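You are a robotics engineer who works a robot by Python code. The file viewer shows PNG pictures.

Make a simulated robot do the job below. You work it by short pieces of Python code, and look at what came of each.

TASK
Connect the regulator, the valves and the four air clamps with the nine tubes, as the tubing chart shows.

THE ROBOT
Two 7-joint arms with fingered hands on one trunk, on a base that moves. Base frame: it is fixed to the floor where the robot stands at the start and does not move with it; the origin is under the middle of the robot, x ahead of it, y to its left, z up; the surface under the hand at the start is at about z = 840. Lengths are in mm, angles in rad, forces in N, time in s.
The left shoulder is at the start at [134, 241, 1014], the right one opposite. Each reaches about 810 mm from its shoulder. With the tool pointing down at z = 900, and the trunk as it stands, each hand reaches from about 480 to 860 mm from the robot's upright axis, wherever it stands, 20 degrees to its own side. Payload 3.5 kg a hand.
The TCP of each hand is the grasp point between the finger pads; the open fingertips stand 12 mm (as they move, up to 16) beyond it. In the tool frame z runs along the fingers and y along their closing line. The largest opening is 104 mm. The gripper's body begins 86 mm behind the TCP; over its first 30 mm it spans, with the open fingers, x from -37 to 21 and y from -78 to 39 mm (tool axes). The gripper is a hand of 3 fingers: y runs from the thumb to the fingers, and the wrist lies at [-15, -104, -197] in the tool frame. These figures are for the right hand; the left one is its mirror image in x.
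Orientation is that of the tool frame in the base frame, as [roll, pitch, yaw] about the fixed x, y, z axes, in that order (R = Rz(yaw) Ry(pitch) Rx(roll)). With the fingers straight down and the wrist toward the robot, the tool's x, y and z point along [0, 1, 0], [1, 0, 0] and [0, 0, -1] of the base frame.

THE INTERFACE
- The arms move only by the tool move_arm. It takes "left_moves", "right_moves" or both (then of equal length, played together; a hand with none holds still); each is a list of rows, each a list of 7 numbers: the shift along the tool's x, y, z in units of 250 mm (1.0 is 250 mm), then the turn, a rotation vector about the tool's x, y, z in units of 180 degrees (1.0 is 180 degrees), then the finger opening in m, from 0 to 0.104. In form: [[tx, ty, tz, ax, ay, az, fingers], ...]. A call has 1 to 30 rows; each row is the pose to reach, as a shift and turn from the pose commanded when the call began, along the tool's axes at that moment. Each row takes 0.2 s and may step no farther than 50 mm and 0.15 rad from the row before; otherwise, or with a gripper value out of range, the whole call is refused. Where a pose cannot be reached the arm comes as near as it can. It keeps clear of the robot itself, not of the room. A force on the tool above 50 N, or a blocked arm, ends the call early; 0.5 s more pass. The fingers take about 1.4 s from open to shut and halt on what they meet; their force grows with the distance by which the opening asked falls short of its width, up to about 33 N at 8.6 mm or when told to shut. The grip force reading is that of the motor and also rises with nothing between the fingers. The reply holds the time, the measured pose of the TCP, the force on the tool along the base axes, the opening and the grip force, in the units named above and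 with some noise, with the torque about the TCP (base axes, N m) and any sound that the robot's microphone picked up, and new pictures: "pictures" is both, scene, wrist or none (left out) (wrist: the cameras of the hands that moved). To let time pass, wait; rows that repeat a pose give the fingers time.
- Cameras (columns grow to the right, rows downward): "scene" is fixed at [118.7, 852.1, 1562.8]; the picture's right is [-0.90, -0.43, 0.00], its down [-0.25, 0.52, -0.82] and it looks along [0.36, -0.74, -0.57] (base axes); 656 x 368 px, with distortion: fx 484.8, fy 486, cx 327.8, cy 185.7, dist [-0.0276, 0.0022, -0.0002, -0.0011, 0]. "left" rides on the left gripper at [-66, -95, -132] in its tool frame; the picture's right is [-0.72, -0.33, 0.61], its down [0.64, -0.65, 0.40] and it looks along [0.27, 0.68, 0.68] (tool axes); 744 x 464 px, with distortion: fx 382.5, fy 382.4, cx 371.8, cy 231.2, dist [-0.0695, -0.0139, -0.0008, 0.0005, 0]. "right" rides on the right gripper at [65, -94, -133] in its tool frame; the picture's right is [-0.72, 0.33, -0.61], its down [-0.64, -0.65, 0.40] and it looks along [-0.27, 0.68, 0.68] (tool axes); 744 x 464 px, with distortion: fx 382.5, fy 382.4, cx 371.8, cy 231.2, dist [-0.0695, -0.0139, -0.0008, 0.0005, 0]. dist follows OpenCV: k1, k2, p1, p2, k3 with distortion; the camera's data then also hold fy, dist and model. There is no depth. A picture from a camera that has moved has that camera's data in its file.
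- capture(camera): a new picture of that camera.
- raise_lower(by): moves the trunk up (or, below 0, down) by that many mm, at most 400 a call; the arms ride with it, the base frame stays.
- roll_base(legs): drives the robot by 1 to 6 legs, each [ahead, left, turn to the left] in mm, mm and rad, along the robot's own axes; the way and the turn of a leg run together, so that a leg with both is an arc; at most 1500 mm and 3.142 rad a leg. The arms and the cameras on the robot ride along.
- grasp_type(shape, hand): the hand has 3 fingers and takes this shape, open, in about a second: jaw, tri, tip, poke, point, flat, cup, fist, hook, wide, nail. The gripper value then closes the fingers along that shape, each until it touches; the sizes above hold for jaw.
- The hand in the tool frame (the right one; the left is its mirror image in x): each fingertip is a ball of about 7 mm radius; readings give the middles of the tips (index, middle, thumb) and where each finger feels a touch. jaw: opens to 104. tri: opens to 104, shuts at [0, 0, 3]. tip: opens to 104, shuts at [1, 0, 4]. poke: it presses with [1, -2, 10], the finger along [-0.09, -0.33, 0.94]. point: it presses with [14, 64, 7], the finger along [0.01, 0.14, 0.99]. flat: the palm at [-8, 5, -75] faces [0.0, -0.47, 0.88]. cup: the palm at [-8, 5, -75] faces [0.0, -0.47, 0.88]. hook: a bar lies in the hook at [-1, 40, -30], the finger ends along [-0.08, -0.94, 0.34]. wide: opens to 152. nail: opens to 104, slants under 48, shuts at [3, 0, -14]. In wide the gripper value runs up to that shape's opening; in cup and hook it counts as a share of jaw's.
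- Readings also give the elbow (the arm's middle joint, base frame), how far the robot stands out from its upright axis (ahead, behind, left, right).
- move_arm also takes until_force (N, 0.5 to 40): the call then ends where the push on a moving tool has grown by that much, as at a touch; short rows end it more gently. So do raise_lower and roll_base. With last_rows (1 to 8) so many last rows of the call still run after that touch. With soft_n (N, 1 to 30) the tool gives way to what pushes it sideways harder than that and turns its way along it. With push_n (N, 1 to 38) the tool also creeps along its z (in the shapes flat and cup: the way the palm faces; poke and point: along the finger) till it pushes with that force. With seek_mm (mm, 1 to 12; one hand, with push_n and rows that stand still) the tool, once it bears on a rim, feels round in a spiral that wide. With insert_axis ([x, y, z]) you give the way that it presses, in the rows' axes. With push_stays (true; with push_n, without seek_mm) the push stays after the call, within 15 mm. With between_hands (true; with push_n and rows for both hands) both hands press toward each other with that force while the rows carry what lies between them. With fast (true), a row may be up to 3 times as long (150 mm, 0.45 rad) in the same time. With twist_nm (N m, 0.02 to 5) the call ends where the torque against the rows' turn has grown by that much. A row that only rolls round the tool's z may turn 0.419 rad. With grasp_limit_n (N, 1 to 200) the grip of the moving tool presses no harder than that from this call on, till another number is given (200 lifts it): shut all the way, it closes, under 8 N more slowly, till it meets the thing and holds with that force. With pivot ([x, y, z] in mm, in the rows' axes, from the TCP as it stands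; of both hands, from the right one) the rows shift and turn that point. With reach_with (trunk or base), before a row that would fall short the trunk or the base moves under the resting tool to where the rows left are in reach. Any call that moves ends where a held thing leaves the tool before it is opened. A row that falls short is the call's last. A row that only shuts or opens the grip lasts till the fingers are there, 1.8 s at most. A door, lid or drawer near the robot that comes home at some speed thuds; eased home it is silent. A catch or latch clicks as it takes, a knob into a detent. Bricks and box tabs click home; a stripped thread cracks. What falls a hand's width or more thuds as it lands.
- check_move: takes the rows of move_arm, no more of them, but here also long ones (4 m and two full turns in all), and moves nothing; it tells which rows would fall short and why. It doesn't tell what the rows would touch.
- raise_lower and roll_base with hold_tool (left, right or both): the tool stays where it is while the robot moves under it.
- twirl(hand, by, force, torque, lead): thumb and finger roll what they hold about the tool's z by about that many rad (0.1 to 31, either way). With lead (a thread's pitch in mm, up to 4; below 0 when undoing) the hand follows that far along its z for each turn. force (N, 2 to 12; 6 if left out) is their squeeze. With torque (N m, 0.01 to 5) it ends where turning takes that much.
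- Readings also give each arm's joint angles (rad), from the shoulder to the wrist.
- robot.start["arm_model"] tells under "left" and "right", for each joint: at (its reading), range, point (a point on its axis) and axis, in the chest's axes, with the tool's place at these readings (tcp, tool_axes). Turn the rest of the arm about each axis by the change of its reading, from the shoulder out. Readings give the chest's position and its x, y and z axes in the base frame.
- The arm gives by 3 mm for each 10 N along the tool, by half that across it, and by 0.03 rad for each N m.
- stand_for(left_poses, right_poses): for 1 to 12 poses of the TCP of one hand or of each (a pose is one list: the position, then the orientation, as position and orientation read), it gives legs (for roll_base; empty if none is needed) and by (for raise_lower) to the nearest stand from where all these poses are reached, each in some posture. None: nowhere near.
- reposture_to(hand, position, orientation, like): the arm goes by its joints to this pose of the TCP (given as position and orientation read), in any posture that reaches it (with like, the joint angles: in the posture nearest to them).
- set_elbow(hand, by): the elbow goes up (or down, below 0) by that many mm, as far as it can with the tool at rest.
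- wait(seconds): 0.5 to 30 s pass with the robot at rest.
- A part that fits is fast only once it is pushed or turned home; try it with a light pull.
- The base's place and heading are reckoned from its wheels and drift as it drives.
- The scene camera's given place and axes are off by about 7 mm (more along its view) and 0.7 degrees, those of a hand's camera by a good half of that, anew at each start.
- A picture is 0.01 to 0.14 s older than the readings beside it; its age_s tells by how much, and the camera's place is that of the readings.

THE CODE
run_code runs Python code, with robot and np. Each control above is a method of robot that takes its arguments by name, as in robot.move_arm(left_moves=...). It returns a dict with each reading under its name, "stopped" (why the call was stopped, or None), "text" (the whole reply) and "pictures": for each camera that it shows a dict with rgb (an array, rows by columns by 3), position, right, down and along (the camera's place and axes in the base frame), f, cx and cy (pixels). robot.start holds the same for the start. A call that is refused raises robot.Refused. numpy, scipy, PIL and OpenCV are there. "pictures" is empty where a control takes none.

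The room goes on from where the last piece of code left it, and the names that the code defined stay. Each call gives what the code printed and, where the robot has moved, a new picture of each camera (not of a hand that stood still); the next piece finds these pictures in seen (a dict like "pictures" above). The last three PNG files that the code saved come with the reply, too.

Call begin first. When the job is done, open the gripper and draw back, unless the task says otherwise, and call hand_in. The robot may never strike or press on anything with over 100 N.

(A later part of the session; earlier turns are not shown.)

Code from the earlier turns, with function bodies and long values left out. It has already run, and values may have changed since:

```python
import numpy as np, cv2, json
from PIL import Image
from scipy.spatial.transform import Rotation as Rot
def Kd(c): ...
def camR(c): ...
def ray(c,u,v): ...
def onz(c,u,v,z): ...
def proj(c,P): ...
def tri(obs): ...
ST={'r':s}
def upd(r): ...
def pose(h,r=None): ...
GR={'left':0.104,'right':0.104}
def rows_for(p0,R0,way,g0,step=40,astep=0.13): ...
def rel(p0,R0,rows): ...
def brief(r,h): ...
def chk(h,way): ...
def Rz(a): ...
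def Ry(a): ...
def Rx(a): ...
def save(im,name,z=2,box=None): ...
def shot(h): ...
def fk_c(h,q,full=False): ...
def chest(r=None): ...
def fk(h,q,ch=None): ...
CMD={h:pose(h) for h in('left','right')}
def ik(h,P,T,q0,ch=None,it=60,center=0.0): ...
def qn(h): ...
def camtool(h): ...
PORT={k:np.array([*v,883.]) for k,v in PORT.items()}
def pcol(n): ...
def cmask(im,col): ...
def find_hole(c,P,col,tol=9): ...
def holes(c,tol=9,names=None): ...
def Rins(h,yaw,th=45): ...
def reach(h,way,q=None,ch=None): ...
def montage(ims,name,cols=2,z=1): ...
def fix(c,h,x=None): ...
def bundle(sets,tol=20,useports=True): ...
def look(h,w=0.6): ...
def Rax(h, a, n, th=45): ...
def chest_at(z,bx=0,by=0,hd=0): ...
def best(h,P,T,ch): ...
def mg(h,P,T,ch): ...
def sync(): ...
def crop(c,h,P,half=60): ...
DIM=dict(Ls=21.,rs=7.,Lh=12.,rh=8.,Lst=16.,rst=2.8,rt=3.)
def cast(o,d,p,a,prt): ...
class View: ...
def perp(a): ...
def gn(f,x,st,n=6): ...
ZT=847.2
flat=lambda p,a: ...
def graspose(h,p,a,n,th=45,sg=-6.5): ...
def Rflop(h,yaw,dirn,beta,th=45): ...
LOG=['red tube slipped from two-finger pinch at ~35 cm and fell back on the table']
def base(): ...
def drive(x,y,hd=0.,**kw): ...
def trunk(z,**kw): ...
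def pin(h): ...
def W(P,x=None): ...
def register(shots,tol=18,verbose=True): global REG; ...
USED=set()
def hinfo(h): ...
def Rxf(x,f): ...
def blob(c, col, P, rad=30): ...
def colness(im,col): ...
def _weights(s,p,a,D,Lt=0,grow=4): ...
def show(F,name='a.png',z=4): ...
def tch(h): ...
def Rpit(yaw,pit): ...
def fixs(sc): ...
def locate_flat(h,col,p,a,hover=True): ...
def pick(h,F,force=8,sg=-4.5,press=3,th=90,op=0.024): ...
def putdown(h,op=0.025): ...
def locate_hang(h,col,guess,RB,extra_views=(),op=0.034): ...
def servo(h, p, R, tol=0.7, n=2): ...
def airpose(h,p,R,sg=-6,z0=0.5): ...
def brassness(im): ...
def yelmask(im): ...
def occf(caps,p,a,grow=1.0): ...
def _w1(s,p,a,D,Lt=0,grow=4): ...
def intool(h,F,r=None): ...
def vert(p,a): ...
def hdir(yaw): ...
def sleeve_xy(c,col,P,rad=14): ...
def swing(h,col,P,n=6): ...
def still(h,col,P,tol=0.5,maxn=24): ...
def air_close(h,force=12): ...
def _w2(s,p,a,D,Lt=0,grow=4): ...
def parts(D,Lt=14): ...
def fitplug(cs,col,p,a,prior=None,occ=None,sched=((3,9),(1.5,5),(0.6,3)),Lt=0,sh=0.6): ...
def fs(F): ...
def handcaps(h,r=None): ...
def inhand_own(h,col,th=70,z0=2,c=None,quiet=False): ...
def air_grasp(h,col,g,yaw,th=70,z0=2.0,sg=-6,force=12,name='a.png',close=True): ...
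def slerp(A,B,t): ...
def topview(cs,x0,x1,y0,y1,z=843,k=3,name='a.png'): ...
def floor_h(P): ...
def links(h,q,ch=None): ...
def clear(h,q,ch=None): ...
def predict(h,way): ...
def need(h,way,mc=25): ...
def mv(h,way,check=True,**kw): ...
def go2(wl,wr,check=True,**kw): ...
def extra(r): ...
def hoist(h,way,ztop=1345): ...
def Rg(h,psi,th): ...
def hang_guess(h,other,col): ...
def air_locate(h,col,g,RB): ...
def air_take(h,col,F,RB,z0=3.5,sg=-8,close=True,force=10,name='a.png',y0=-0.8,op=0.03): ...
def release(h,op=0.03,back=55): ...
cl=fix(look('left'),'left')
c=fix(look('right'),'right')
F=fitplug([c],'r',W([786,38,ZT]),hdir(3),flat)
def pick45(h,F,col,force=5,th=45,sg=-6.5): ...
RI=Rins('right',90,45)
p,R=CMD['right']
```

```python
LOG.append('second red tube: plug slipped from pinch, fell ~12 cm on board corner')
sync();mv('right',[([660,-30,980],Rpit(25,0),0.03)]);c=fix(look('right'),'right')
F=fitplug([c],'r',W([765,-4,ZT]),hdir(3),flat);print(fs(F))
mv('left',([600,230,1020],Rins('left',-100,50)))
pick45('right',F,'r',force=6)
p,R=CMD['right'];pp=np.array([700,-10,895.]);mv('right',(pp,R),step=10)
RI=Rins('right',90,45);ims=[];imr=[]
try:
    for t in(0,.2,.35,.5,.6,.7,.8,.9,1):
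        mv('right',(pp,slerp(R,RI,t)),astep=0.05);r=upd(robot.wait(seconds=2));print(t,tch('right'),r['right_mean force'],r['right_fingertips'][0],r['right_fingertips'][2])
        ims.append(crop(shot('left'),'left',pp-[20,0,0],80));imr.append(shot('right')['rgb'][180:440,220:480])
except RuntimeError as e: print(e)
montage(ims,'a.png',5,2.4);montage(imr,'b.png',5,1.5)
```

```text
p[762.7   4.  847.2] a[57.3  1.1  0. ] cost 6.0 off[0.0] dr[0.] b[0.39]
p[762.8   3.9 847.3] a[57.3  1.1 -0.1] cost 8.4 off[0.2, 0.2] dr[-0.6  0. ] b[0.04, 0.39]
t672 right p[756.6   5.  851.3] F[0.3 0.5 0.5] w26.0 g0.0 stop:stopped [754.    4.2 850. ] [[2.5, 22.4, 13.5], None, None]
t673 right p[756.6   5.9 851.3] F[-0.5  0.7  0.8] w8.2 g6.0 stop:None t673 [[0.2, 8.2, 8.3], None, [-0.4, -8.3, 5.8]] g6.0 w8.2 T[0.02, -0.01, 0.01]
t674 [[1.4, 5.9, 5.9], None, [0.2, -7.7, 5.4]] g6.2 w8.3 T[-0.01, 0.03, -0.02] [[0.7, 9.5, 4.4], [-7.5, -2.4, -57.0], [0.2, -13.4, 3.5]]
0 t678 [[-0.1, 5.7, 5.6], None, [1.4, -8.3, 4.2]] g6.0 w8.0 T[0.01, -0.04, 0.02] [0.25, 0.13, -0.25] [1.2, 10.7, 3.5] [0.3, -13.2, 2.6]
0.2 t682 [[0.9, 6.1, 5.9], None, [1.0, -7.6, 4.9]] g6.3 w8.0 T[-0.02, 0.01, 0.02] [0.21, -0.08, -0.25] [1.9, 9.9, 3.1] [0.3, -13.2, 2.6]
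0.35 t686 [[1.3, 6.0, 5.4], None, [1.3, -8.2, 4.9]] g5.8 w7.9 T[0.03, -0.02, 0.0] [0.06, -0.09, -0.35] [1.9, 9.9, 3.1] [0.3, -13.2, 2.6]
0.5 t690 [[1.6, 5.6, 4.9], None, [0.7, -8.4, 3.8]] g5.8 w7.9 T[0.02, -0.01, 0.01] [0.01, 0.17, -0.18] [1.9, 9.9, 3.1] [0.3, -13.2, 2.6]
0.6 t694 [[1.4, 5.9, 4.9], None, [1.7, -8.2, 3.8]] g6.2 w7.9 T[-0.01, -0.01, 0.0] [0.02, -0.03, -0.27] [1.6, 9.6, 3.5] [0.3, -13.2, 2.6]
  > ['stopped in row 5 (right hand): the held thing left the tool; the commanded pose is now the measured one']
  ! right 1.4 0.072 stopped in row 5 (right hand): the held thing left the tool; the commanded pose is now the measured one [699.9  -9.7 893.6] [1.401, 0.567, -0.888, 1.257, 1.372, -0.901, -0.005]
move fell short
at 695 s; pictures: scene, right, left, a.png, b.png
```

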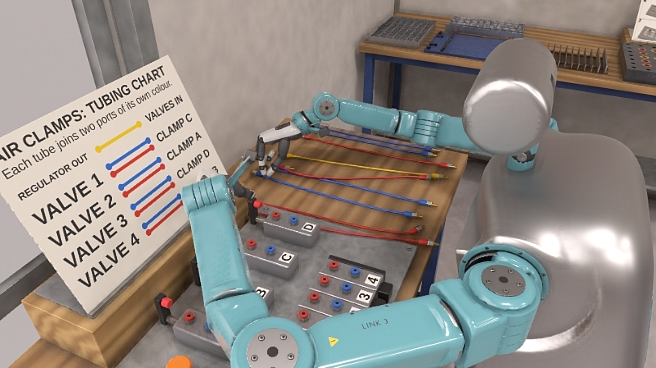

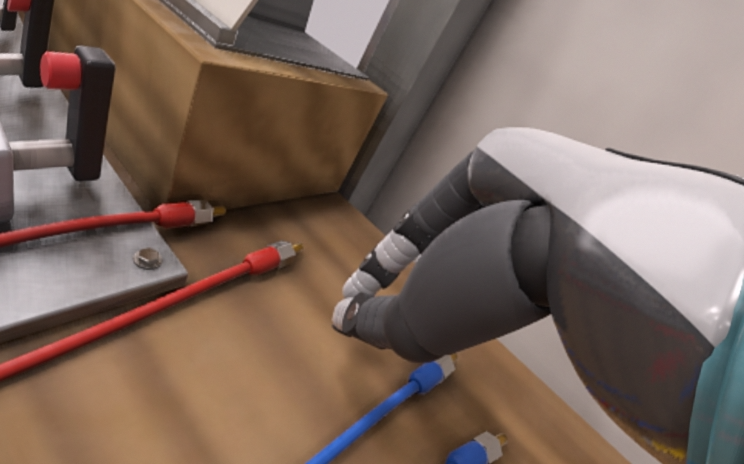

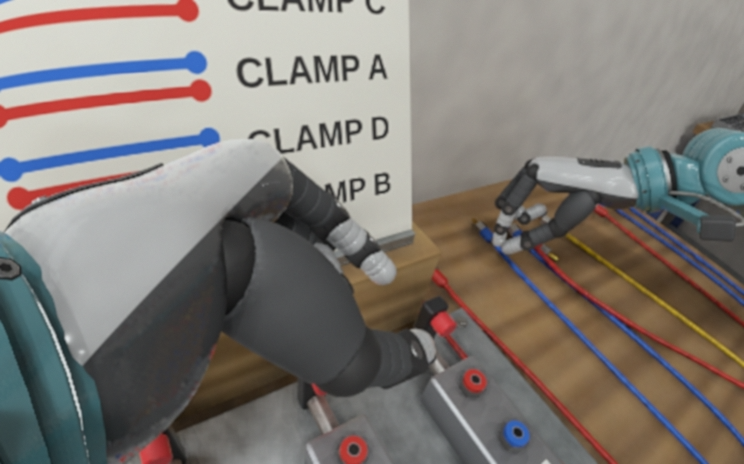

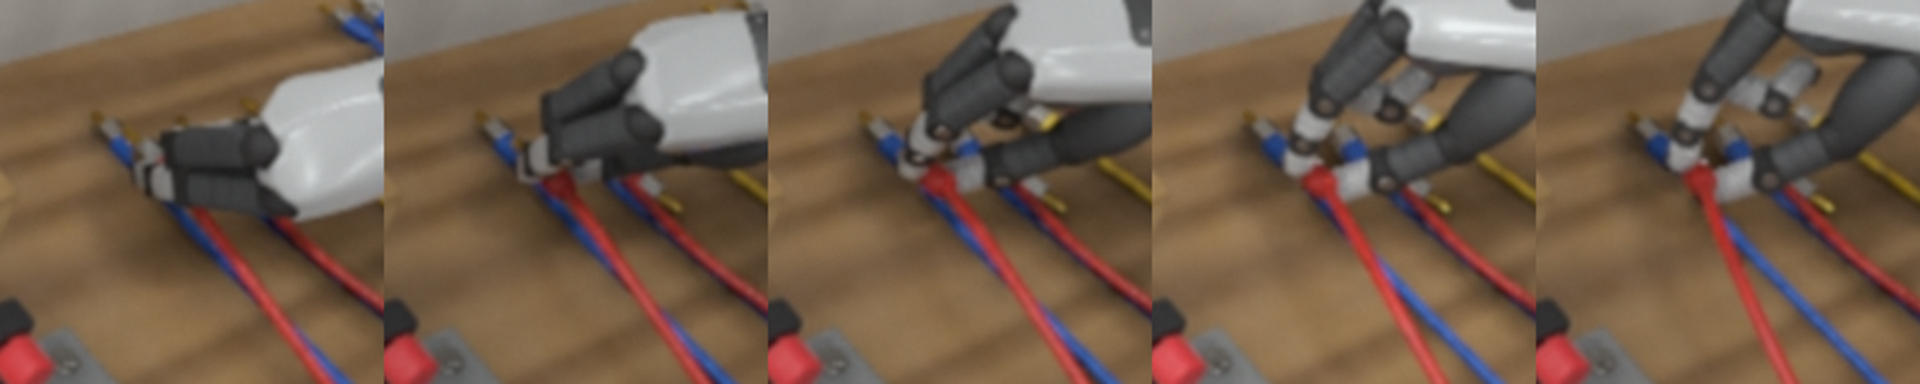

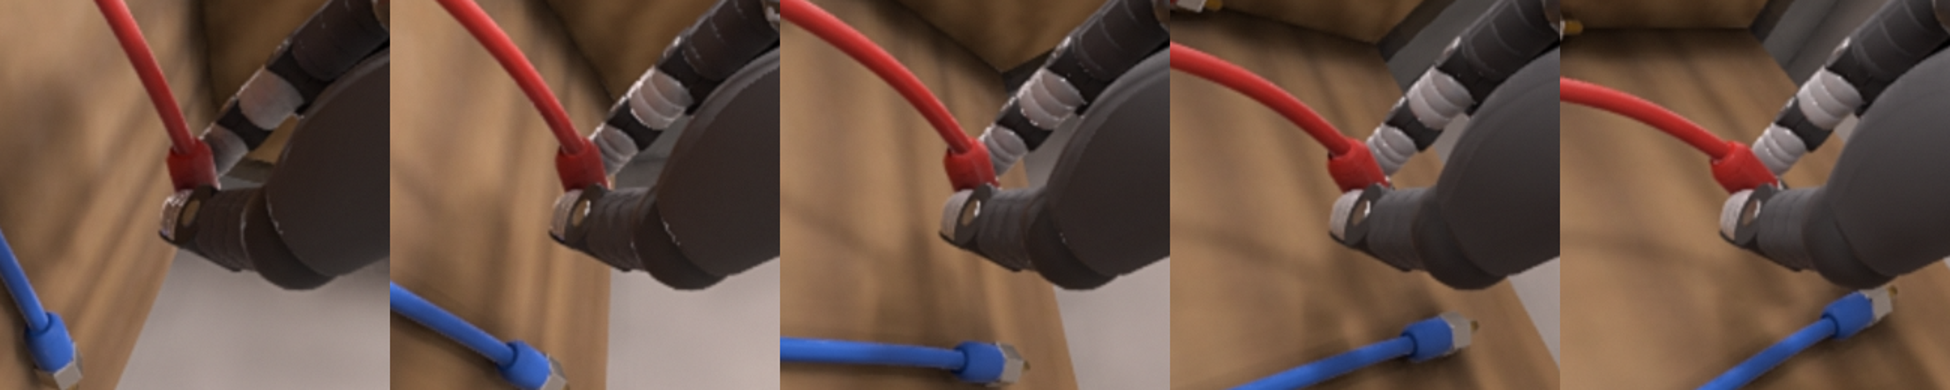

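```python
sync();p,R=CMD['right'];mv('right',[(p+[-20,-30,70],R,0.03),([620,-100,1020],Rpit(10,0))])
mv('left',([520,330,1080],Rins('left',-85,40)))
trunk(1190)
for h in('left','right'): upd(robot.grasp_type(shape='tri',hand=h));GR[h]=0.104;mv(h,(*CMD[h],0.03))
drive(-150,150)
mv('right',[([380,-130,1020],Rpit(-25,0))]);cr=fix(look('right'),'right')
mv('left',([400,200,1080],Rins('left',-100,40)));cl=fix(shot('left'),'left');register([cl])
topview([cr,cl],240,860,-430,130,k=1.5)
```

```text
chest [34.7, 127.5, 1189.7] None
base [-144.4, 149.6, 0.005] None []
register: too few 1
at 711 s; pictures: scene, right, left, a.png
```

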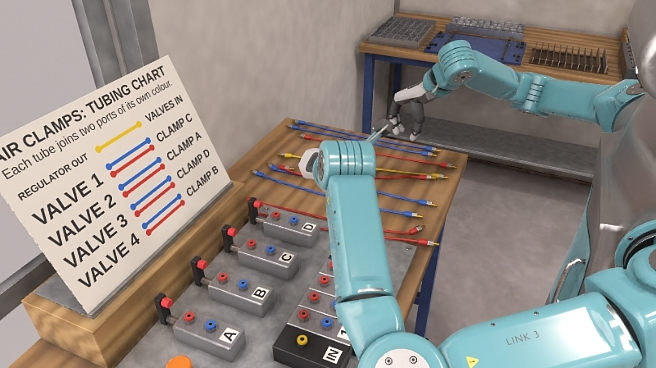

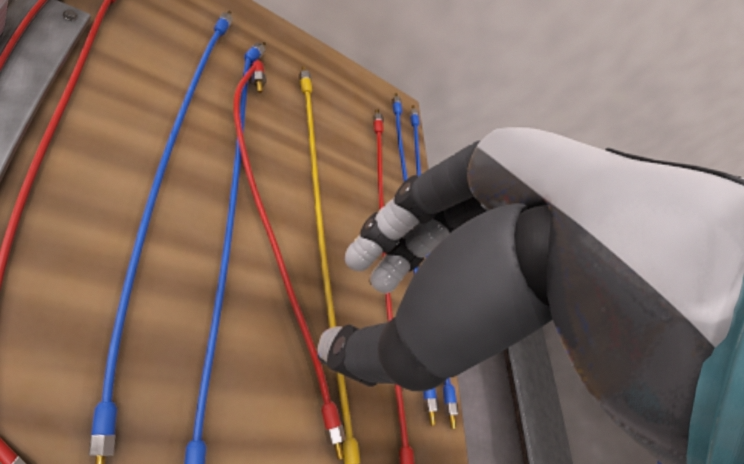

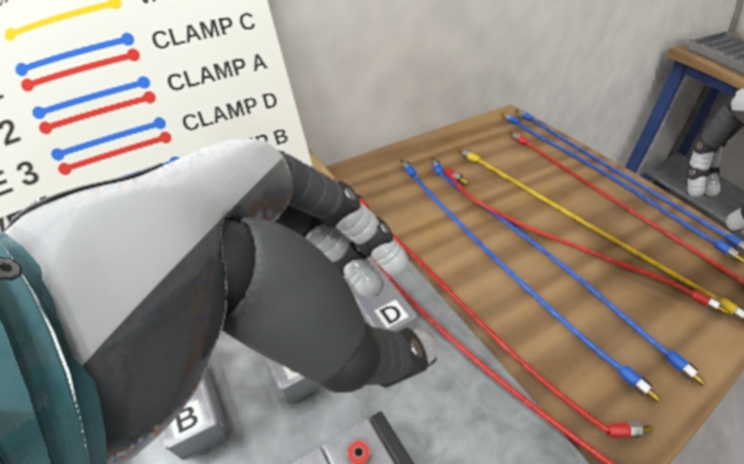

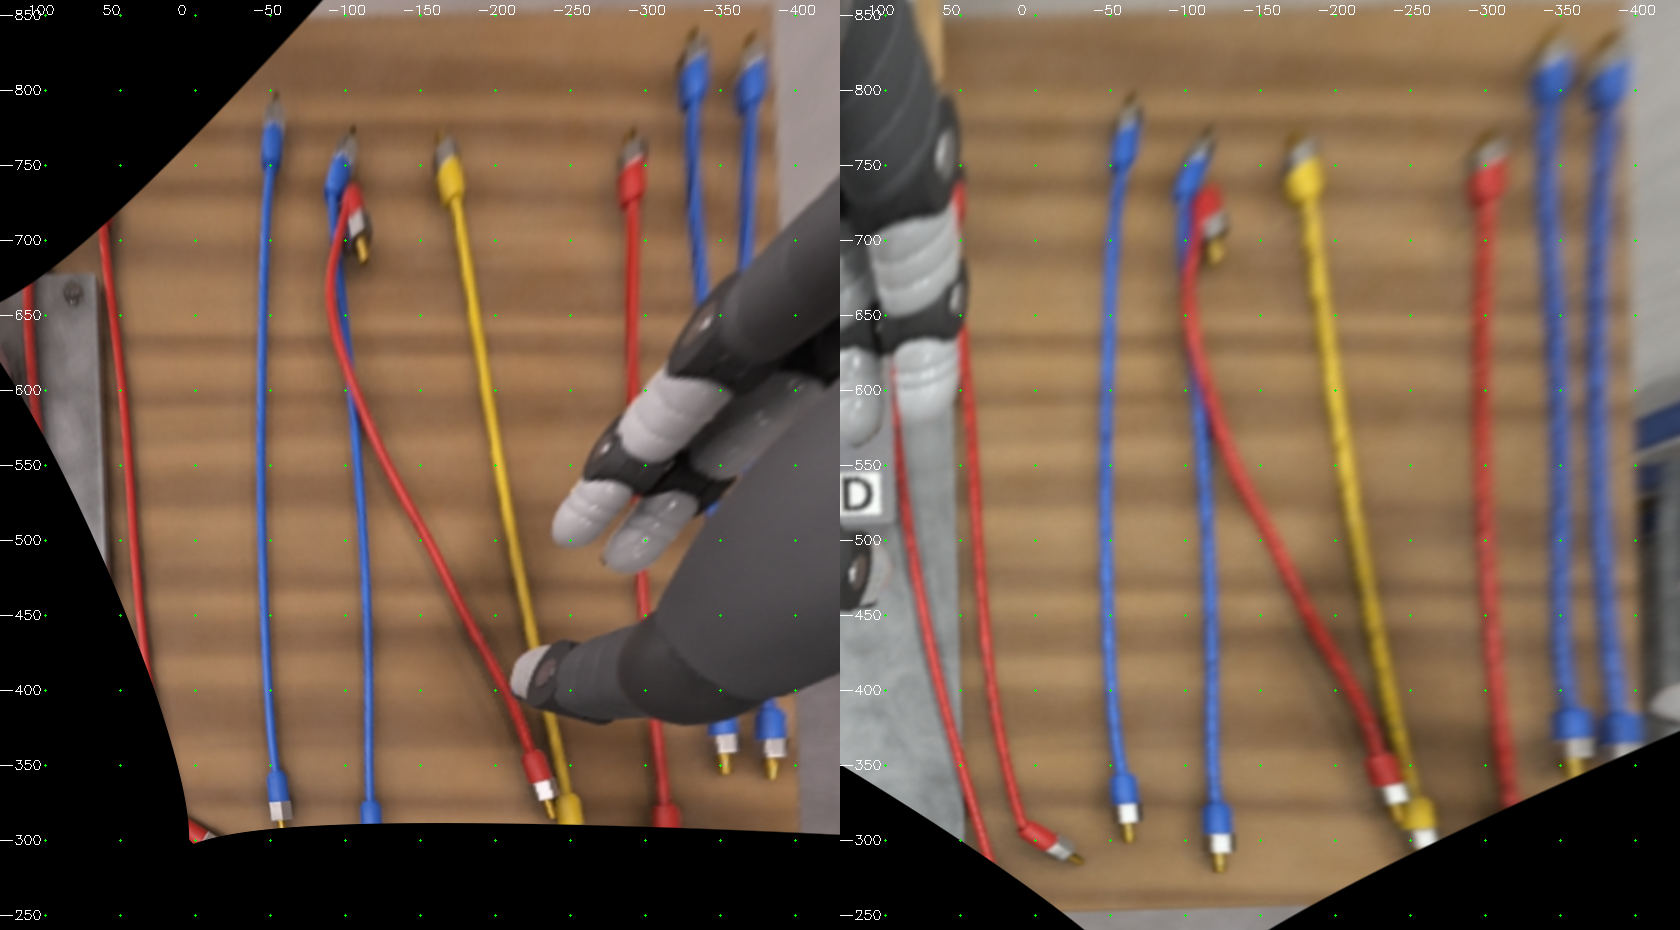

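```python
def pick(h,F,force=6,sg=-4.5,th=90,op=0.024,lift=24):
    a=F['a']*[1,1,0];a/=np.linalg.norm(a)
    gp,gR=graspose(h,np.r_[F['p'][:2],ZT],a,[0,0,-1],th,sg)
    mv(h,[(gp+[0,0,25],gR,op),(gp+[0,0,10],gR)]);upd(robot.wait(seconds=.5));P,R=pose(h);e=(CMD[h][0]-P)*[1,1,0]
    r=mv(h,(gp+e+[0,0,-4],gR),step=1.5,until_force=2);print(brief(r,h)[:62],gp,r.get(h+'_touch'))
    p,R=CMD[h]
    r=mv(h,[(p,R,0.0),(p,R,0.0)],grasp_limit_n=force);print(brief(r,h)[:62],tch(h))
    r=mv(h,(p+[0,0,lift],R),step=8);print(tch(h),r[h+'_fingertips'])
mv('left',([470,330,1100],Rins('left',-100,40)));cl=fix(look('left'),'left');register([cl])
drive(-190,230)
F=locate_flat('right','r',np.array([298,-15,ZT]),hdir(-125));show(F,'b.png')
pick('right',F)
p,R=CMD['right'];p=p+[25,-10,25];mv('right',(p,R));ims=[]
for yw in(-35,-55,-75,-90,-55):
    Rn_=Rpit(yw,0)
    try: mv('right',(p,Rn_),astep=0.06)
    except RuntimeError as e: print(e);continue
    ims.append(look('right')['rgb'][100:400,150:450]);print(yw,tch('right'))
montage(ims,'a.png',5,1.3)
```

```text
REG [-2.89, 3.64, -0.15, 0.38] n 3 rms 0.12
base [-189.8, 232.9, 0.0] None []
p[300.   -5.  847.3] a[-30.1 -48.8   0. ] cost 6.0 off[0.0] dr[0.1] b[0.9]
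t721 right p[303.1  -2.2 852. ] F[-0.7 -0.5  0.7] w25.7 g0.1 s [302.6  -1.8 850.8] [None, None, [4.5, -22.9, 12.2]]
t722 right p[303.2  -2.2 852.4] F[-0.4  0.5  2.1] w9.7 g5.9 st t722 [[8.3, 6.0, 5.6], [-8.4, 7.0, 6.3], [0.0, -8.0, 4.1]] g5.9 w9.7 T[-0.01, 0.01, 0.02]
t723 [[8.6, 6.0, 4.0], [-8.6, 5.8, 7.0], [-0.5, -8.3, 4.0]] g6.0 w9.7 T[0.03, 0.0, 0.03] [[9.0, 11.2, 3.9], [-8.4, 10.4, 4.2], [-0.2, -13.2, 3.5]]
-35 t725 [[8.9, 6.5, 4.2], [-8.4, 5.8, 7.3], [0.1, -7.7, 4.3]] g5.2 w9.6 T[0.02, -0.01, 0.0]
-55 t727 [[9.0, 4.9, 3.1], [-8.8, 5.4, 5.8], [0.6, -8.9, 3.6]] g6.4 w9.7 T[-0.01, -0.02, 0.03]
-75 t729 [[8.3, 5.8, 4.6], [-8.4, 6.0, 6.2], [-0.8, -8.2, 4.1]] g5.3 w10.1 T[-0.02, -0.01, 0.02]
-90 t731 [[9.3, 5.9, 3.9], [-8.9, 6.6, 6.4], [0.4, -8.2, 3.9]] g5.7 w10.1 T[-0.01, 0.0, 0.01]
-55 t734 [[9.2, 6.5, 4.0], [-9.3, 6.6, 5.7], [-0.1, -7.9, 3.5]] g6.1 w10.1 T[0.0, -0.01, -0.02]
at 735 s; pictures: scene, right, left, b.png, a.png
```

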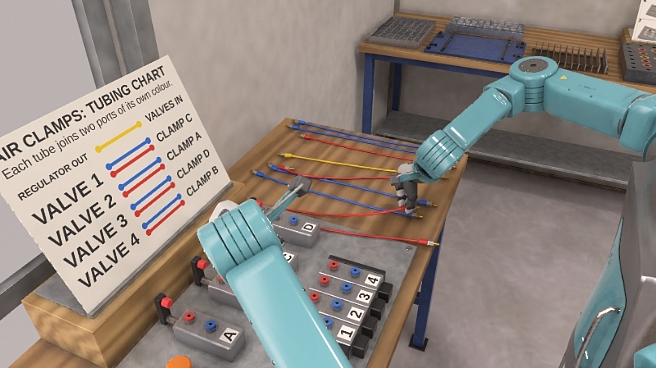

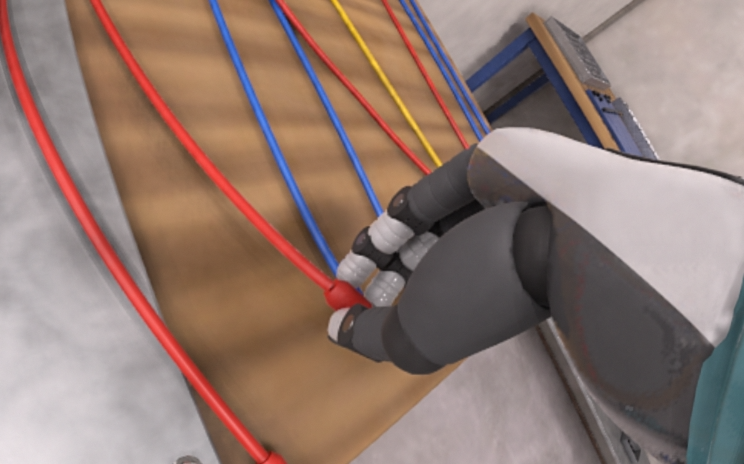

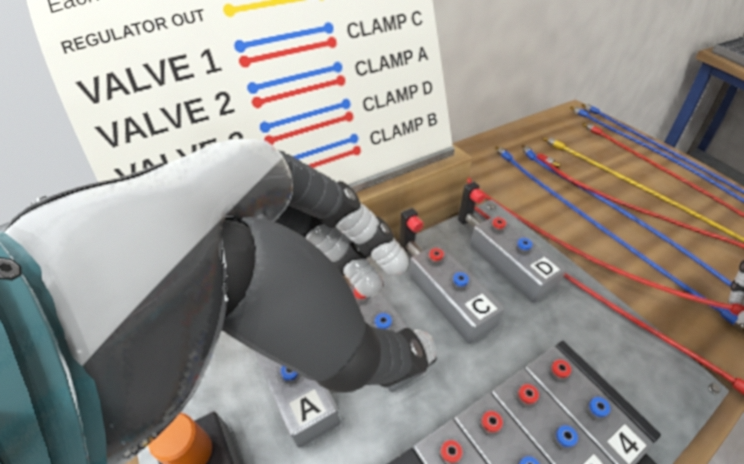

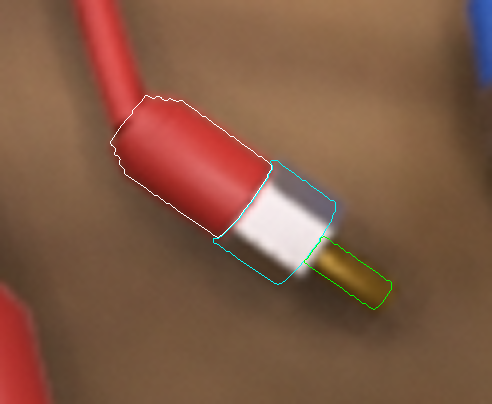

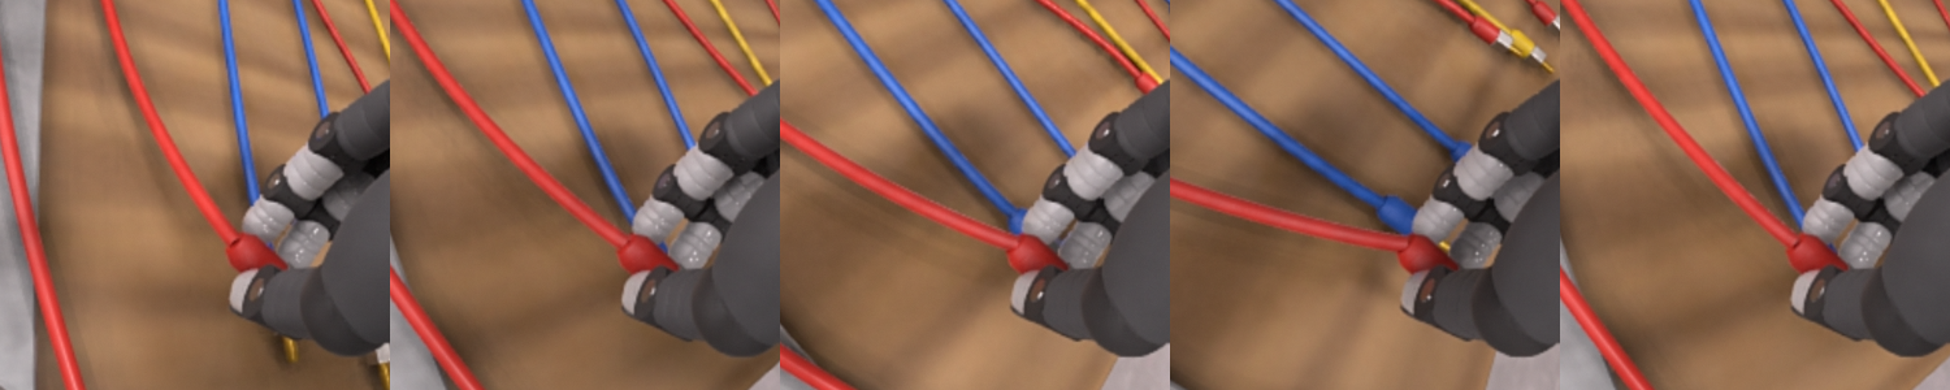

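```python
mv('right',[(*CMD['right'],0.0),(*CMD['right'],0.0)],grasp_limit_n=5)
mv('right',([400,-15,930],Rpit(-45,0)),step=14);print(tch('right'))
drive(-100,60,hold_tool='right');print(tch('right'),pose('right')[0],pose('left')[0])
hoist('right',[([500,-20,1100],Rpit(-25,25)),([555,-25,1220],Rpit(-10,55))])
mv('left',([470,190,1080],Rins('left',-85,45)))
g=hang_guess('left','right','r')
```

```text
t737 [[8.6, 5.1, 4.5], [-9.1, 6.2, 6.0], [-0.1, -8.1, 4.0]] g5.0 w10.4 T[0.01, 0.02, -0.02]
base [-107.6, 59.6, 0.002] None []
t741 [[8.2, 5.1, 4.2], [-9.0, 6.2, 5.1], [0.7, -8.4, 4.0]] g4.5 w10.0 T[-0.01, 0.01, -0.02] [396.8 -15.  930.9] [ 513.5  232.8 1097.6]
t746 [[9.0, 4.8, 3.6], [-9.0, 6.2, 6.7], [0.2, -8.1, 3.9]] g5.3 w10.0 T[0.01, -0.01, -0.02]
t749 [[7.7, 4.6, 4.4], [-8.5, 5.9, 6.2], [0.2, -8.2, 4.2]] g4.8 w10.0 T[0.0, -0.06, -0.02]
t760 [[7.6, 4.7, 5.5], [-9.3, 5.6, 5.3], [-0.3, -7.8, 5.0]] g5.2 w10.1 T[-0.02, 0.02, 0.0]
guess [558.5  -9.4 929.8] top [ 560.3   -9.5 1341.8] 8.4
at 762 s; pictures: scene, right, left
```

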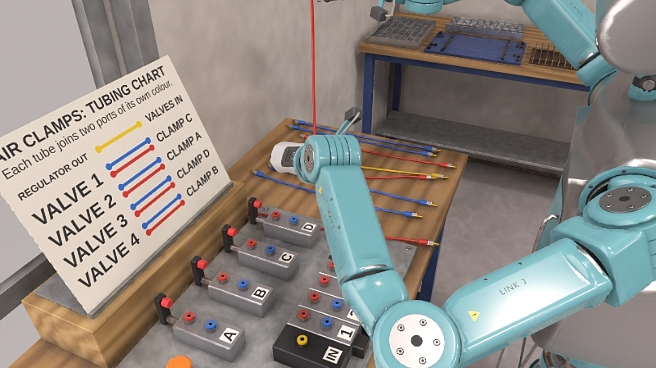

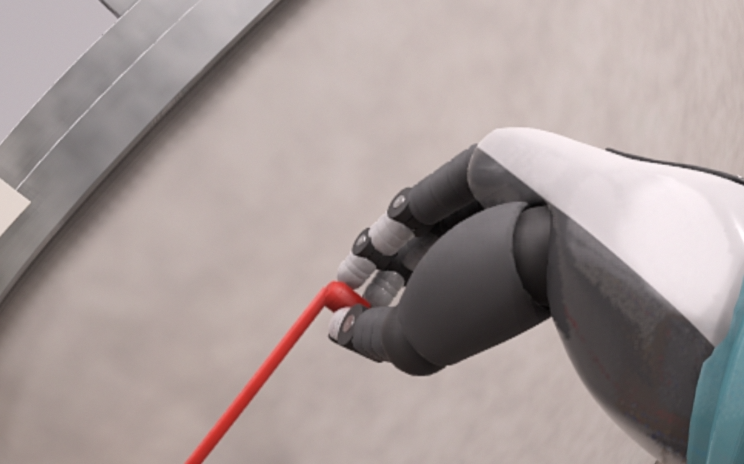

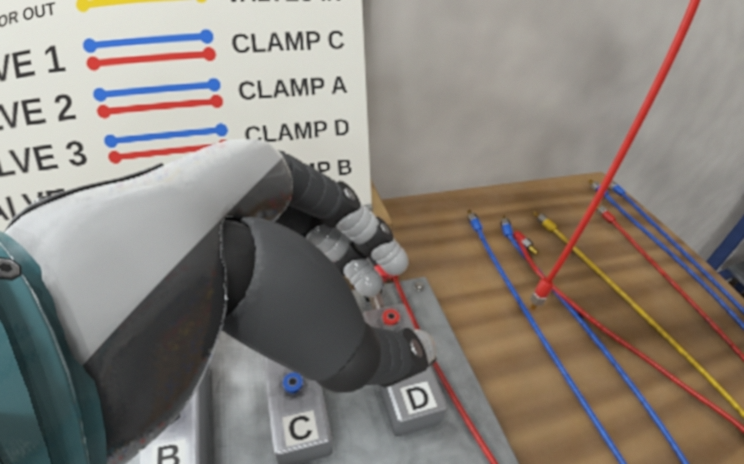

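```python
for psi in(-30,-45,-60,-80):
    RB=Rg('left',psi,-25);o=ik('left',g,RB,qn('left'),center=.3);print(psi,np.round(o[0],2).tolist(),round(o[1]),round(o[3],2),np.round(o[4]),round(clear('left',o[0])))
F=air_locate('left','r',g,-80);show(F)
```

```text
-30 [1.5, -0.29, -1.41, 0.64, 0.62, -1.1, 0.41] 0 0.12 [ 241.  185. 1133.] 126
-45 [1.47, -0.14, -1.38, 0.84, 0.71, -1.01, 0.18] 0 0.26 [ 253.  227. 1123.] 119
-60 [1.45, -0.06, -1.34, 0.9, 0.88, -0.9, -0.16] 0 0.34 [ 256.  252. 1117.] 113
-80 [1.44, -0.03, -1.26, 0.81, 1.24, -0.85, -0.78] 0 0.37 [ 257.  261. 1116.] 111
hang [1.7, 1.7] p[564.2 -18.  921.6] a[ -1.1   1.9 -57.3] cost 71.6 off[1.0, 1.1] dr[0.6 0.6] b[0.53, 0.35]
at 768 s; pictures: scene, left, a.png
```

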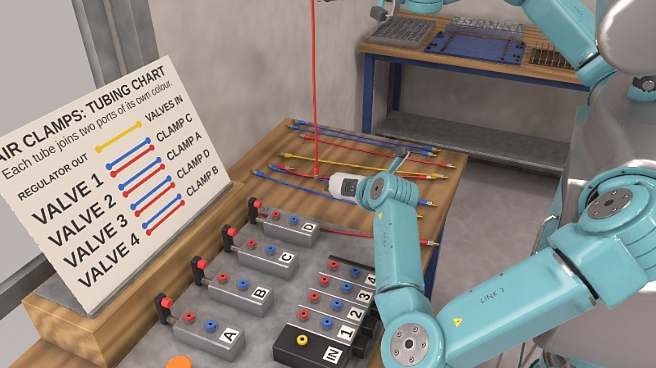

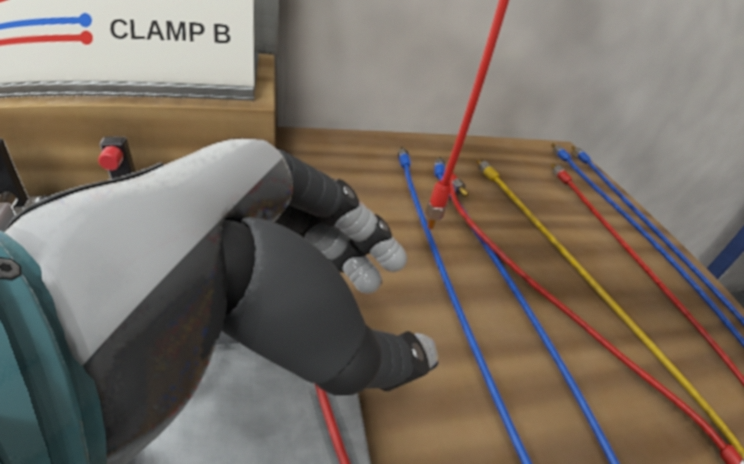

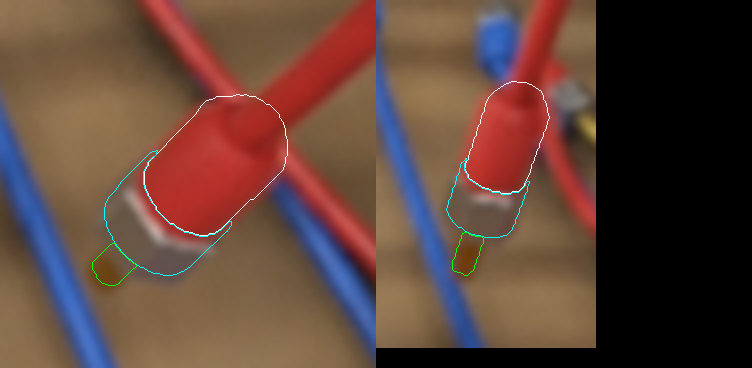

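```python
def air_take(h,col,F,RB,z0=3.3,sg=-8,close=True,force=10,name='a.png',y0=-0.8,op=0.03):
    down=np.array([0,0,-1.]);m=1 if h=='right' else -1
    n=RB[:,2]*[1,1,0];n/=np.linalg.norm(n)
    ap=lambda p:p+[0,0,-sg]-RB@np.array([0.3*m,y0,z0])
    gp=ap(F['p'])
    mv(h,[(gp-n*75+[0,0,10],RB,op),(gp-n*40,RB)]);servo(h,gp-n*40,RB,1.5,1);c3=still(h,col,F['p']+[0,0,10])
    F=fitplug([v.c for v in F['vs']]+[c3],col,F['p'],down,vert,sched=((2,6),(0.6,3)),sh=1.0);print('3 views',fs(F));F['p']=F['p']+F['off'][-1]
    P,R=pose(h);mv(h,[(CMD[h][0]+ap(F['p'])-P,CMD[h][1])],step=10);fc=still(h,col,F['p']+[0,0,10])
    d=F['p']-fc['position'];d/=np.linalg.norm(d)
    F2=fitplug([fc],col,F['p'],down,lambda p,a:vert(p,a)+[(p-F['p'])@d*5],occ=[occf(handcaps(h)[:3],F['p'],down)],sched=((2,6),(1.5,5),(0.6,3)));print('near',fs(F2))
    if F2['cost']>60: show(F2,name);raise RuntimeError('bad fit 2')
    P,R=pose(h);tg=ap(F2['p']);print('nudge',tg-P)
    if np.linalg.norm(tg-P)>0.8: servo(h,tg,RB,0.8,1)
    if close: air_close(h,force)
    return F2
def inhand(h,col,th,sg=-8,c=None,extra=(),quiet=False,z0=3.3,init=None):
    c=c or fix(look(h),h);P,R=pose(h);m=1 if h=='right' else -1;t=np.radians(th)
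    T=ST['r'].get(h+'_touch');y0=0
    if T and T[2]: y0=T[2][1]+6.3
    a=R@np.array([-m*np.sin(t),0,np.cos(t)]);p=P+R@np.array([0,y0,z0])-sg*a
    if init is not None: p,a=P+R@init[0],R@init[1]
    def pr(pp,aa):
        q=R.T@(pp+sg*aa-P);b=R.T@aa;return [(q[1]-y0)/0.7,b[1]*12]
    F=fitplug([c]+list(extra),col,p,a,pr,occ=[occf(handcaps(h)[:3],p,a,0.7)]+[occf(handcaps(h),p,a,1.) for e in extra],sched=((2,6),(1,4),(0.6,3)))
    p,a=intool(h,F);F['pt'],F['at']=p,a
    if not quiet: print('in hand: pinch',p+sg*a,'tip',p+25*a,'theta %.1f ay %.1f'%(np.degrees(np.arctan2(-m*a[0],a[2])),a[1]*57.3),'cost %.1f'%F['cost'],[round(float(v.bfrac),2) for v in F['vs']])
    return F
RB=Rg('left',-60,-25)
mv('left',([450,-40,960],slerp(CMD['left'][1],RB,0.6)))
F2=air_take('left','r',F,RB);print(ST['r']['left_fingertips'],tch('right'))
Fo=inhand('left','r',-25)
montage([X['vs'][0].over(X['p'],X['a'],DIM,5) for X in(F2,Fo)],'a.png',2)
```

```text
scipy/ndimage/_measurements.py:1550: RuntimeWarning: invalid value encountered in scalar divide
  results = [sum_labels(input * grids[dir].astype(float), labels, index) / normalizer
still swinging [nan nan]
waited 24
3 views p[563.4 -18.1 922. ] a[ -0.6   1.6 -57.3] cost 104.0 off[1.8, 1.1, 0.4] dr[ 0.6  0.6 -5.7] b[0.52, 0.36, 0.0]
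near p[563.7 -16.3 921.9] a[  0.3   0.2 -57.3] cost 1.8 off[0.0] dr[-0.5] b[0.72]
nudge [0.7 1.3 3.1]
  > ['heard: thud', 'stopped in row 2 (right hand): the held thing left the tool; the commanded pose is now the measured one']
  ! left 2.4 0.004 stopped in row 2 (right hand): the held thing left the tool; the commanded pose is now the measured one [564.9 -18.  935.1] [1.55, -0.101, -1.513, 0.808, 1.056, -0.822, -0.145]
Traceback (most recent call last):
  File "code96", line 15, in air_take
    if close: air_close(h,force)
              ~~~~~~~~~^^^^^^^^^
  File "code63", line 11, in air_close
    mv(h,[(*CMD[h],0.0),(*CMD[h],0.0)],grasp_limit_n=6,quiet=True);print(tch(h))
    ~~^^^^^^^^^^^^^^^^^^^^^^^^^^^^^^^^^^^^^^^^^^^^^^^^^^^^^^^^^^^^
  File "code79", line 12, in mv
    r=_mv(h,way,**kw);m=clear(h,qn(h))
  File "code56", line 17, in mv
    if strict: raise RuntimeError('move fell short')
               ^^^^^^^^^^^^^^^^^^^^^^^^^^^^^^^^^^^^^
RuntimeError: move fell short
at 794 s; pictures: scene, right, left
```

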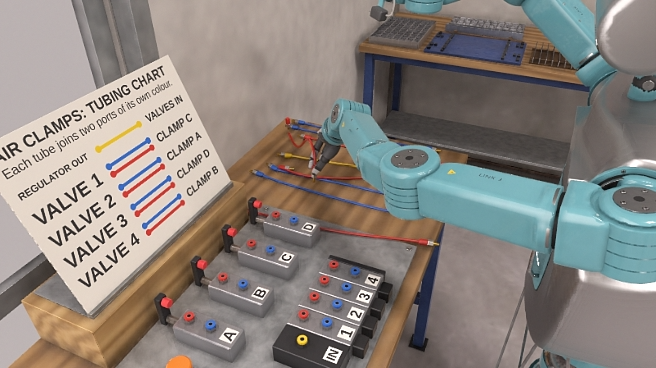

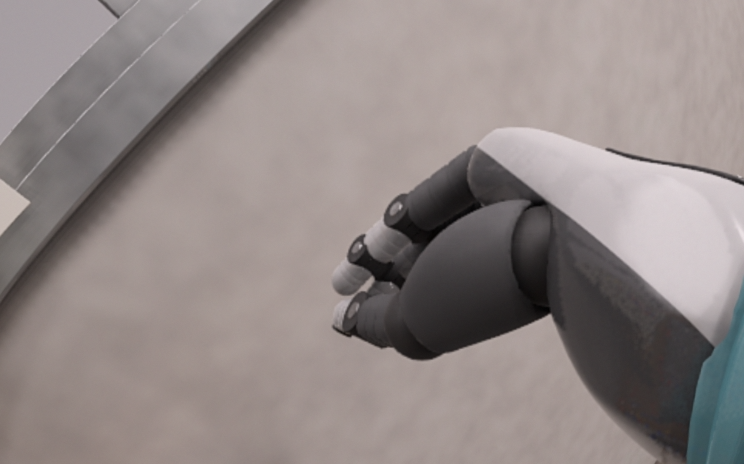

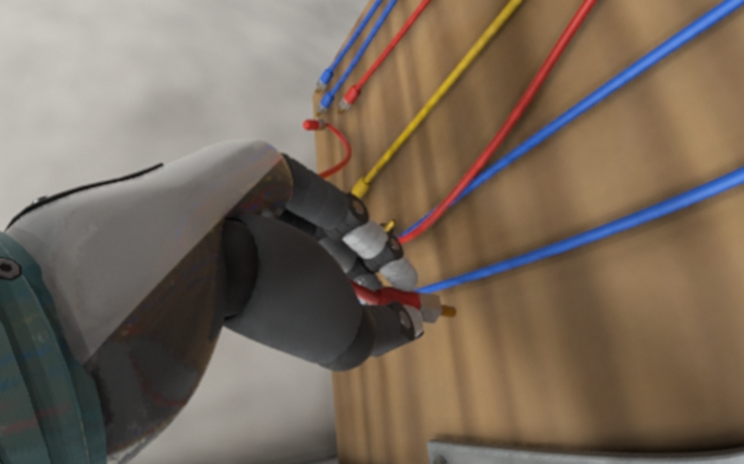

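```python
LOG.append('third red tube: near end slipped from the right hand as left closed, fell on table')
sync();GR['left']=0.0;upd(robot.wait(seconds=1.5));print(tch('left'),ST['r']['left_fingertips'])
Fo=inhand('left','r',-25);show(Fo,z=5)
mv('right',[([560,-200,1200],Rpit(-10,30),0.03),([620,-260,1040],Rpit(15,0))]);c=look('right');print(tch('left'))
```

```text
t796 [[-4.9, 7.2, 4.0], [6.3, 7.7, 1.9], [0.3, -3.6, 4.3]] g6.0 w6.3 T[-0.03, 0.03, -0.01] [[-9.2, 10.0, 3.5], [9.1, 10.9, 3.8], [0.8, -10.1, 2.4]]
in hand: pinch [-3.2  2.   5.4] tip [-11.1  -1.   37.3] theta -14.0 ay -5.3 cost 22.7 [0.88]
t801 [[-5.0, 7.2, 5.5], [6.1, 7.9, 1.2], [-0.2, -4.0, 4.2]] g6.3 w6.3 T[0.01, 0.01, 0.02]
at 801 s; pictures: scene, right, a.png
```

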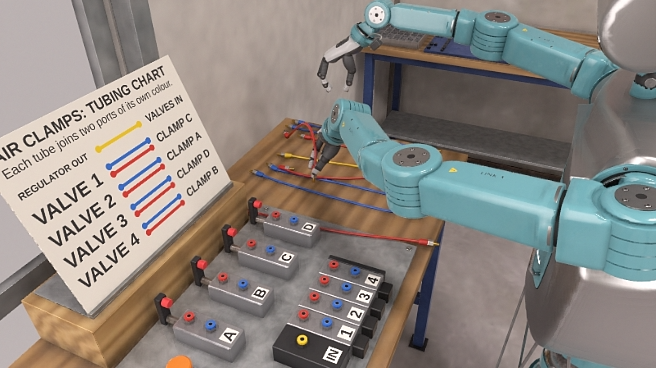

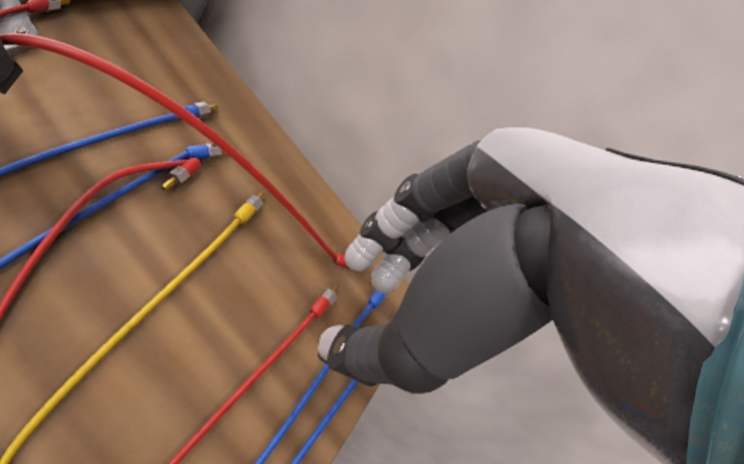

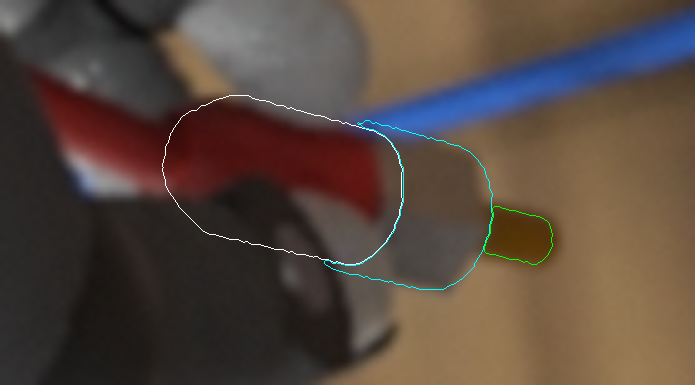

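```python
mv('left',[(*CMD['left'],0.0),(*CMD['left'],0.0)],grasp_limit_n=10);print(tch('left'))
p,R=CMD['left'];mv('left',(p+[0,0,65],R),step=8);print(tch('left'))
mv('right',([520,-270,1040],Rins('right',100,45)))
for y in(140,220,290):
    drive(-100,y);print(tch('left'))
cl=fix(look('left'),'left');cr=fix(shot('right'),'right');register([cl,cr]);print(pose('left')[0],PORT['Cr'])
```

```text
t801 [[-5.0, 7.0, 5.2], [5.7, 7.2, 3.9], [0.3, -4.2, 4.4]] g9.7 w5.7 T[0.04, -0.01, 0.0]
t803 [[-5.5, 6.7, 5.0], [6.0, 8.6, 2.6], [-0.4, -3.6, 3.8]] g9.7 w5.7 T[0.02, 0.04, 0.01]
base [-90.2, 139.2, 0.001] None []
t807 [[-5.3, 6.7, 5.0], [4.9, 8.1, 2.9], [-0.3, -3.9, 4.6]] g9.4 w5.7 T[0.04, 0.0, -0.02]
base [-106.6, 215.2, -0.0] None []
t808 [[-5.3, 7.2, 4.8], [6.2, 8.0, 3.1], [-0.1, -4.4, 4.5]] g10.3 w5.7 T[0.03, -0.03, -0.03]
base [-102.0, 290.4, 0.005] None []
t810 [[-5.0, 6.6, 5.5], [6.2, 8.9, 1.9], [0.2, -3.6, 3.4]] g10.1 w5.7 T[0.03, 0.02, 0.02]
REG [-4.58, 6.39, 0.51, 0.8] n 6 rms 0.73
[ 571.5  219.2 1000.6] [577.1 247.1 904.1]
at 810 s; pictures: scene, right, left
```

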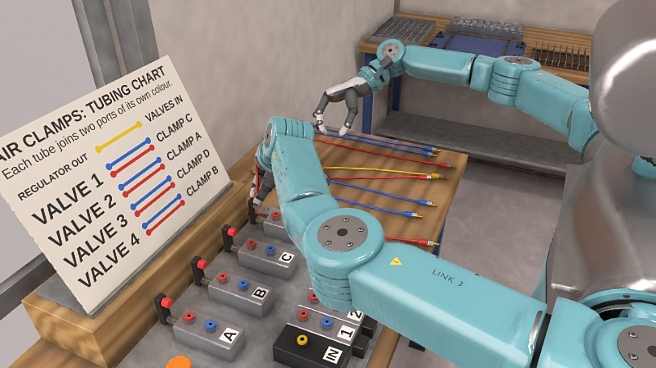

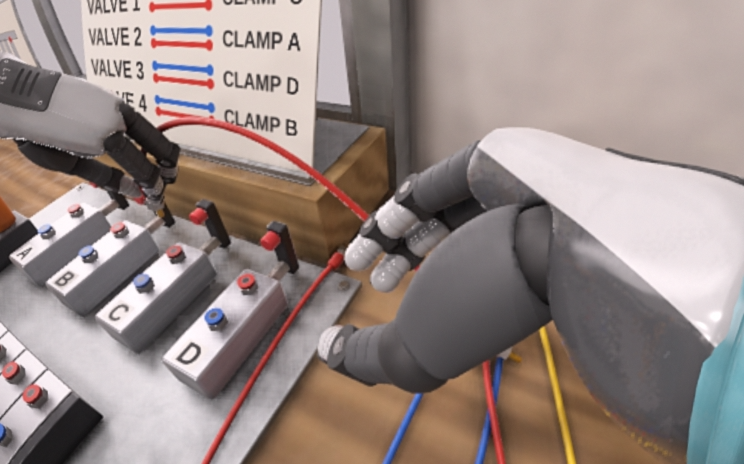

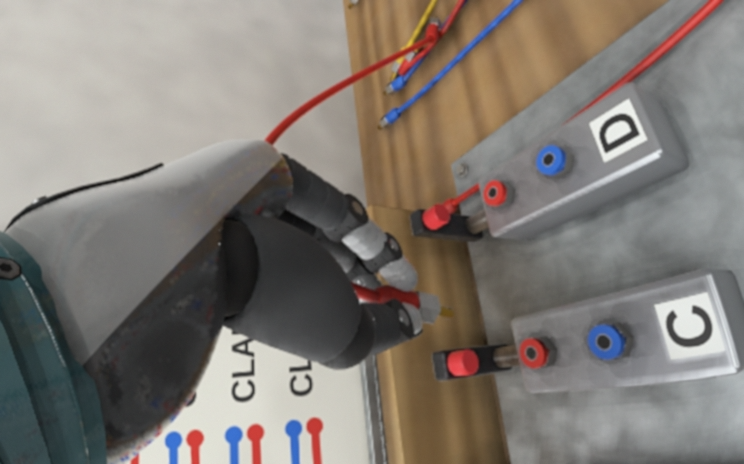

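```python
def local(c,port,rad=125):
    # shift the camera so that the holes near the port fall where the map has them
    hs=holes(c,8,[n for n in PORT if n not in USED and np.linalg.norm(PORT[n]-PORT[port])<rad])
    if not hs: return c,0
    ds=[];ws=[]
    for n,b in hs.items():
        o,d=ray(c,b[0],b[1]);v=PORT[n]-o;ds.append(v-d*(v@d));ws.append(1/(30+np.linalg.norm(PORT[n]-PORT[port]))**2)
    c=dict(c);c['position']=c['position']+np.average(ds,0,ws);return c,list(hs)
GRASP={}
def measure(h,col,port,sg=-8,name='a.png',other=True):
    o='left' if h=='right' else 'right'
    upd(robot.wait(seconds=.5));raw=[fix(shot(h),h)]+([fix(shot(o),o)] if other else [])
    cs,ns=zip(*[local(c,port) for c in raw]);P,R=pose(h);P=P+cs[0]['position']-raw[0]['position']
    p,a=P+R@GRASP[h][0],R@GRASP[h][1];caps=[(A+cs[0]['position']-raw[0]['position'],B+cs[0]['position']-raw[0]['position'],r_) for A,B,r_ in handcaps(h)]
    T=ST['r'].get(h+'_touch');y0=T[2][1]+6.3 if T and T[2] else 0
    def pr(pp,aa):
        q=R.T@(pp+sg*aa-P);return [(q[1]-y0)/1.0,(q[0])/2.5,(R.T@aa)[1]*4]
    F=fitplug(list(cs),col,p,a,pr,occ=[occf(caps[:3],p,a,0.7)]+[occf(caps,p,a,0.7)]*(len(cs)-1),sched=((2,6),(1,4),(0.6,3)),sh=0.3)
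    GRASP[h]=(R.T@(F['p']-P),R.T@F['a']);F['tip']=F['p']+25*F['a'];F['err']=F['tip']-PORT[port]
    print('tip-port',F['err'],'tilt',F['a'][:2]*57.3,'cost %.0f'%F['cost'],'off',[round(float(np.linalg.norm(o)),1) for o in F['off']],'b',[round(float(v.bfrac),2) for v in F['vs']],ns,'tool',GRASP[h][0],GRASP[h][1]*57.3)
    ims=[]
    for v,of in zip(F['vs'],F['off']):
        c=v.c;u=proj(c,(F['p']+PORT[port])/2+[0,0,5])[0];hw=int(38*v.sc);z=540/(2*hw);x0,y0_=int(u[0])-hw,int(u[1])-hw
        im=cv2.resize(np.array(Image.fromarray(c['rgb']).crop((x0,y0_,x0+2*hw,y0_+2*hw))),(540,540),interpolation=cv2.INTER_CUBIC)
        for m,cc in zip(v.rend(F['p']+of,F['a'],DIM),[(255,255,255),(0,255,255),(0,255,0)]):
            M=(cv2.resize(m,None,fx=4,fy=4,interpolation=cv2.INTER_CUBIC)>.5).astype(np.uint8)
            for ct in cv2.findContours(M,cv2.RETR_LIST,cv2.CHAIN_APPROX_NONE)[0]:
                cv2.polylines(im,[(((ct[:,0]+.5)/4+[v.x0-x0,v.y0-y0_])*z).astype(np.int32)],True,cc,1)
        q=((proj(c,[PORT[port],PORT[port]+[0,0,8]])+.5-[x0,y0_])*z).astype(int);cv2.line(im,tuple(q[0]),tuple(q[1]),(255,0,255),1);ims.append(im)
    if name: montage(ims,name,len(ims))
    return F
def rot_to(a,b):
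    v=np.cross(a,b);s_=np.linalg.norm(v);return np.eye(3) if s_<1e-9 else Rot.from_rotvec(v/s_*np.arctan2(s_,a@b)).as_matrix()
def correct(h,F,port,hgt):
    Q=rot_to(F['a'],np.array([0,0,-1.]));P,R=pose(h);tipt=GRASP[h][0]+25*GRASP[h][1];p,Rc=CMD[h]
    d=PORT[port]+[0,0,hgt]-F['tip']
    mv(h,(p+d+Rc@tipt-Q@Rc@tipt,Q@Rc),step=10,astep=0.06)
GRASP['left']=(Fo['pt'],Fo['at'])
Rl_=Rg('left',-45,-18);tipt=GRASP['left'][0]+25*GRASP['left'][1]
mv('left',[(PORT['Cr']+[0,0,45]-Rl_@tipt,Rl_),(PORT['Cr']+[0,0,16]-Rl_@tipt,Rl_)],step=10,astep=0.06);print(tch('left'))
mv('right',([490,110,975],Rins('right',110,55)))
M=measure('left','r','Cr')
```

```text
t812 [[-5.1, 6.9, 5.1], [5.2, 8.0, 2.7], [-0.5, -3.3, 4.4]] g10.6 w5.7 T[0.01, 0.01, -0.01]
tip-port [-1.9  0.5 19.1] tilt [-2.4  6.1] cost 58 off [0.1, 0.9] b [0.45, 0.32] (['Cr', 'Cb', 'Dr', 'Db'], 0) tool [-4.8 -0.1 10. ] [-15.3  -6.1  54.9]
at 815 s; pictures: scene, right, left, a.png
```

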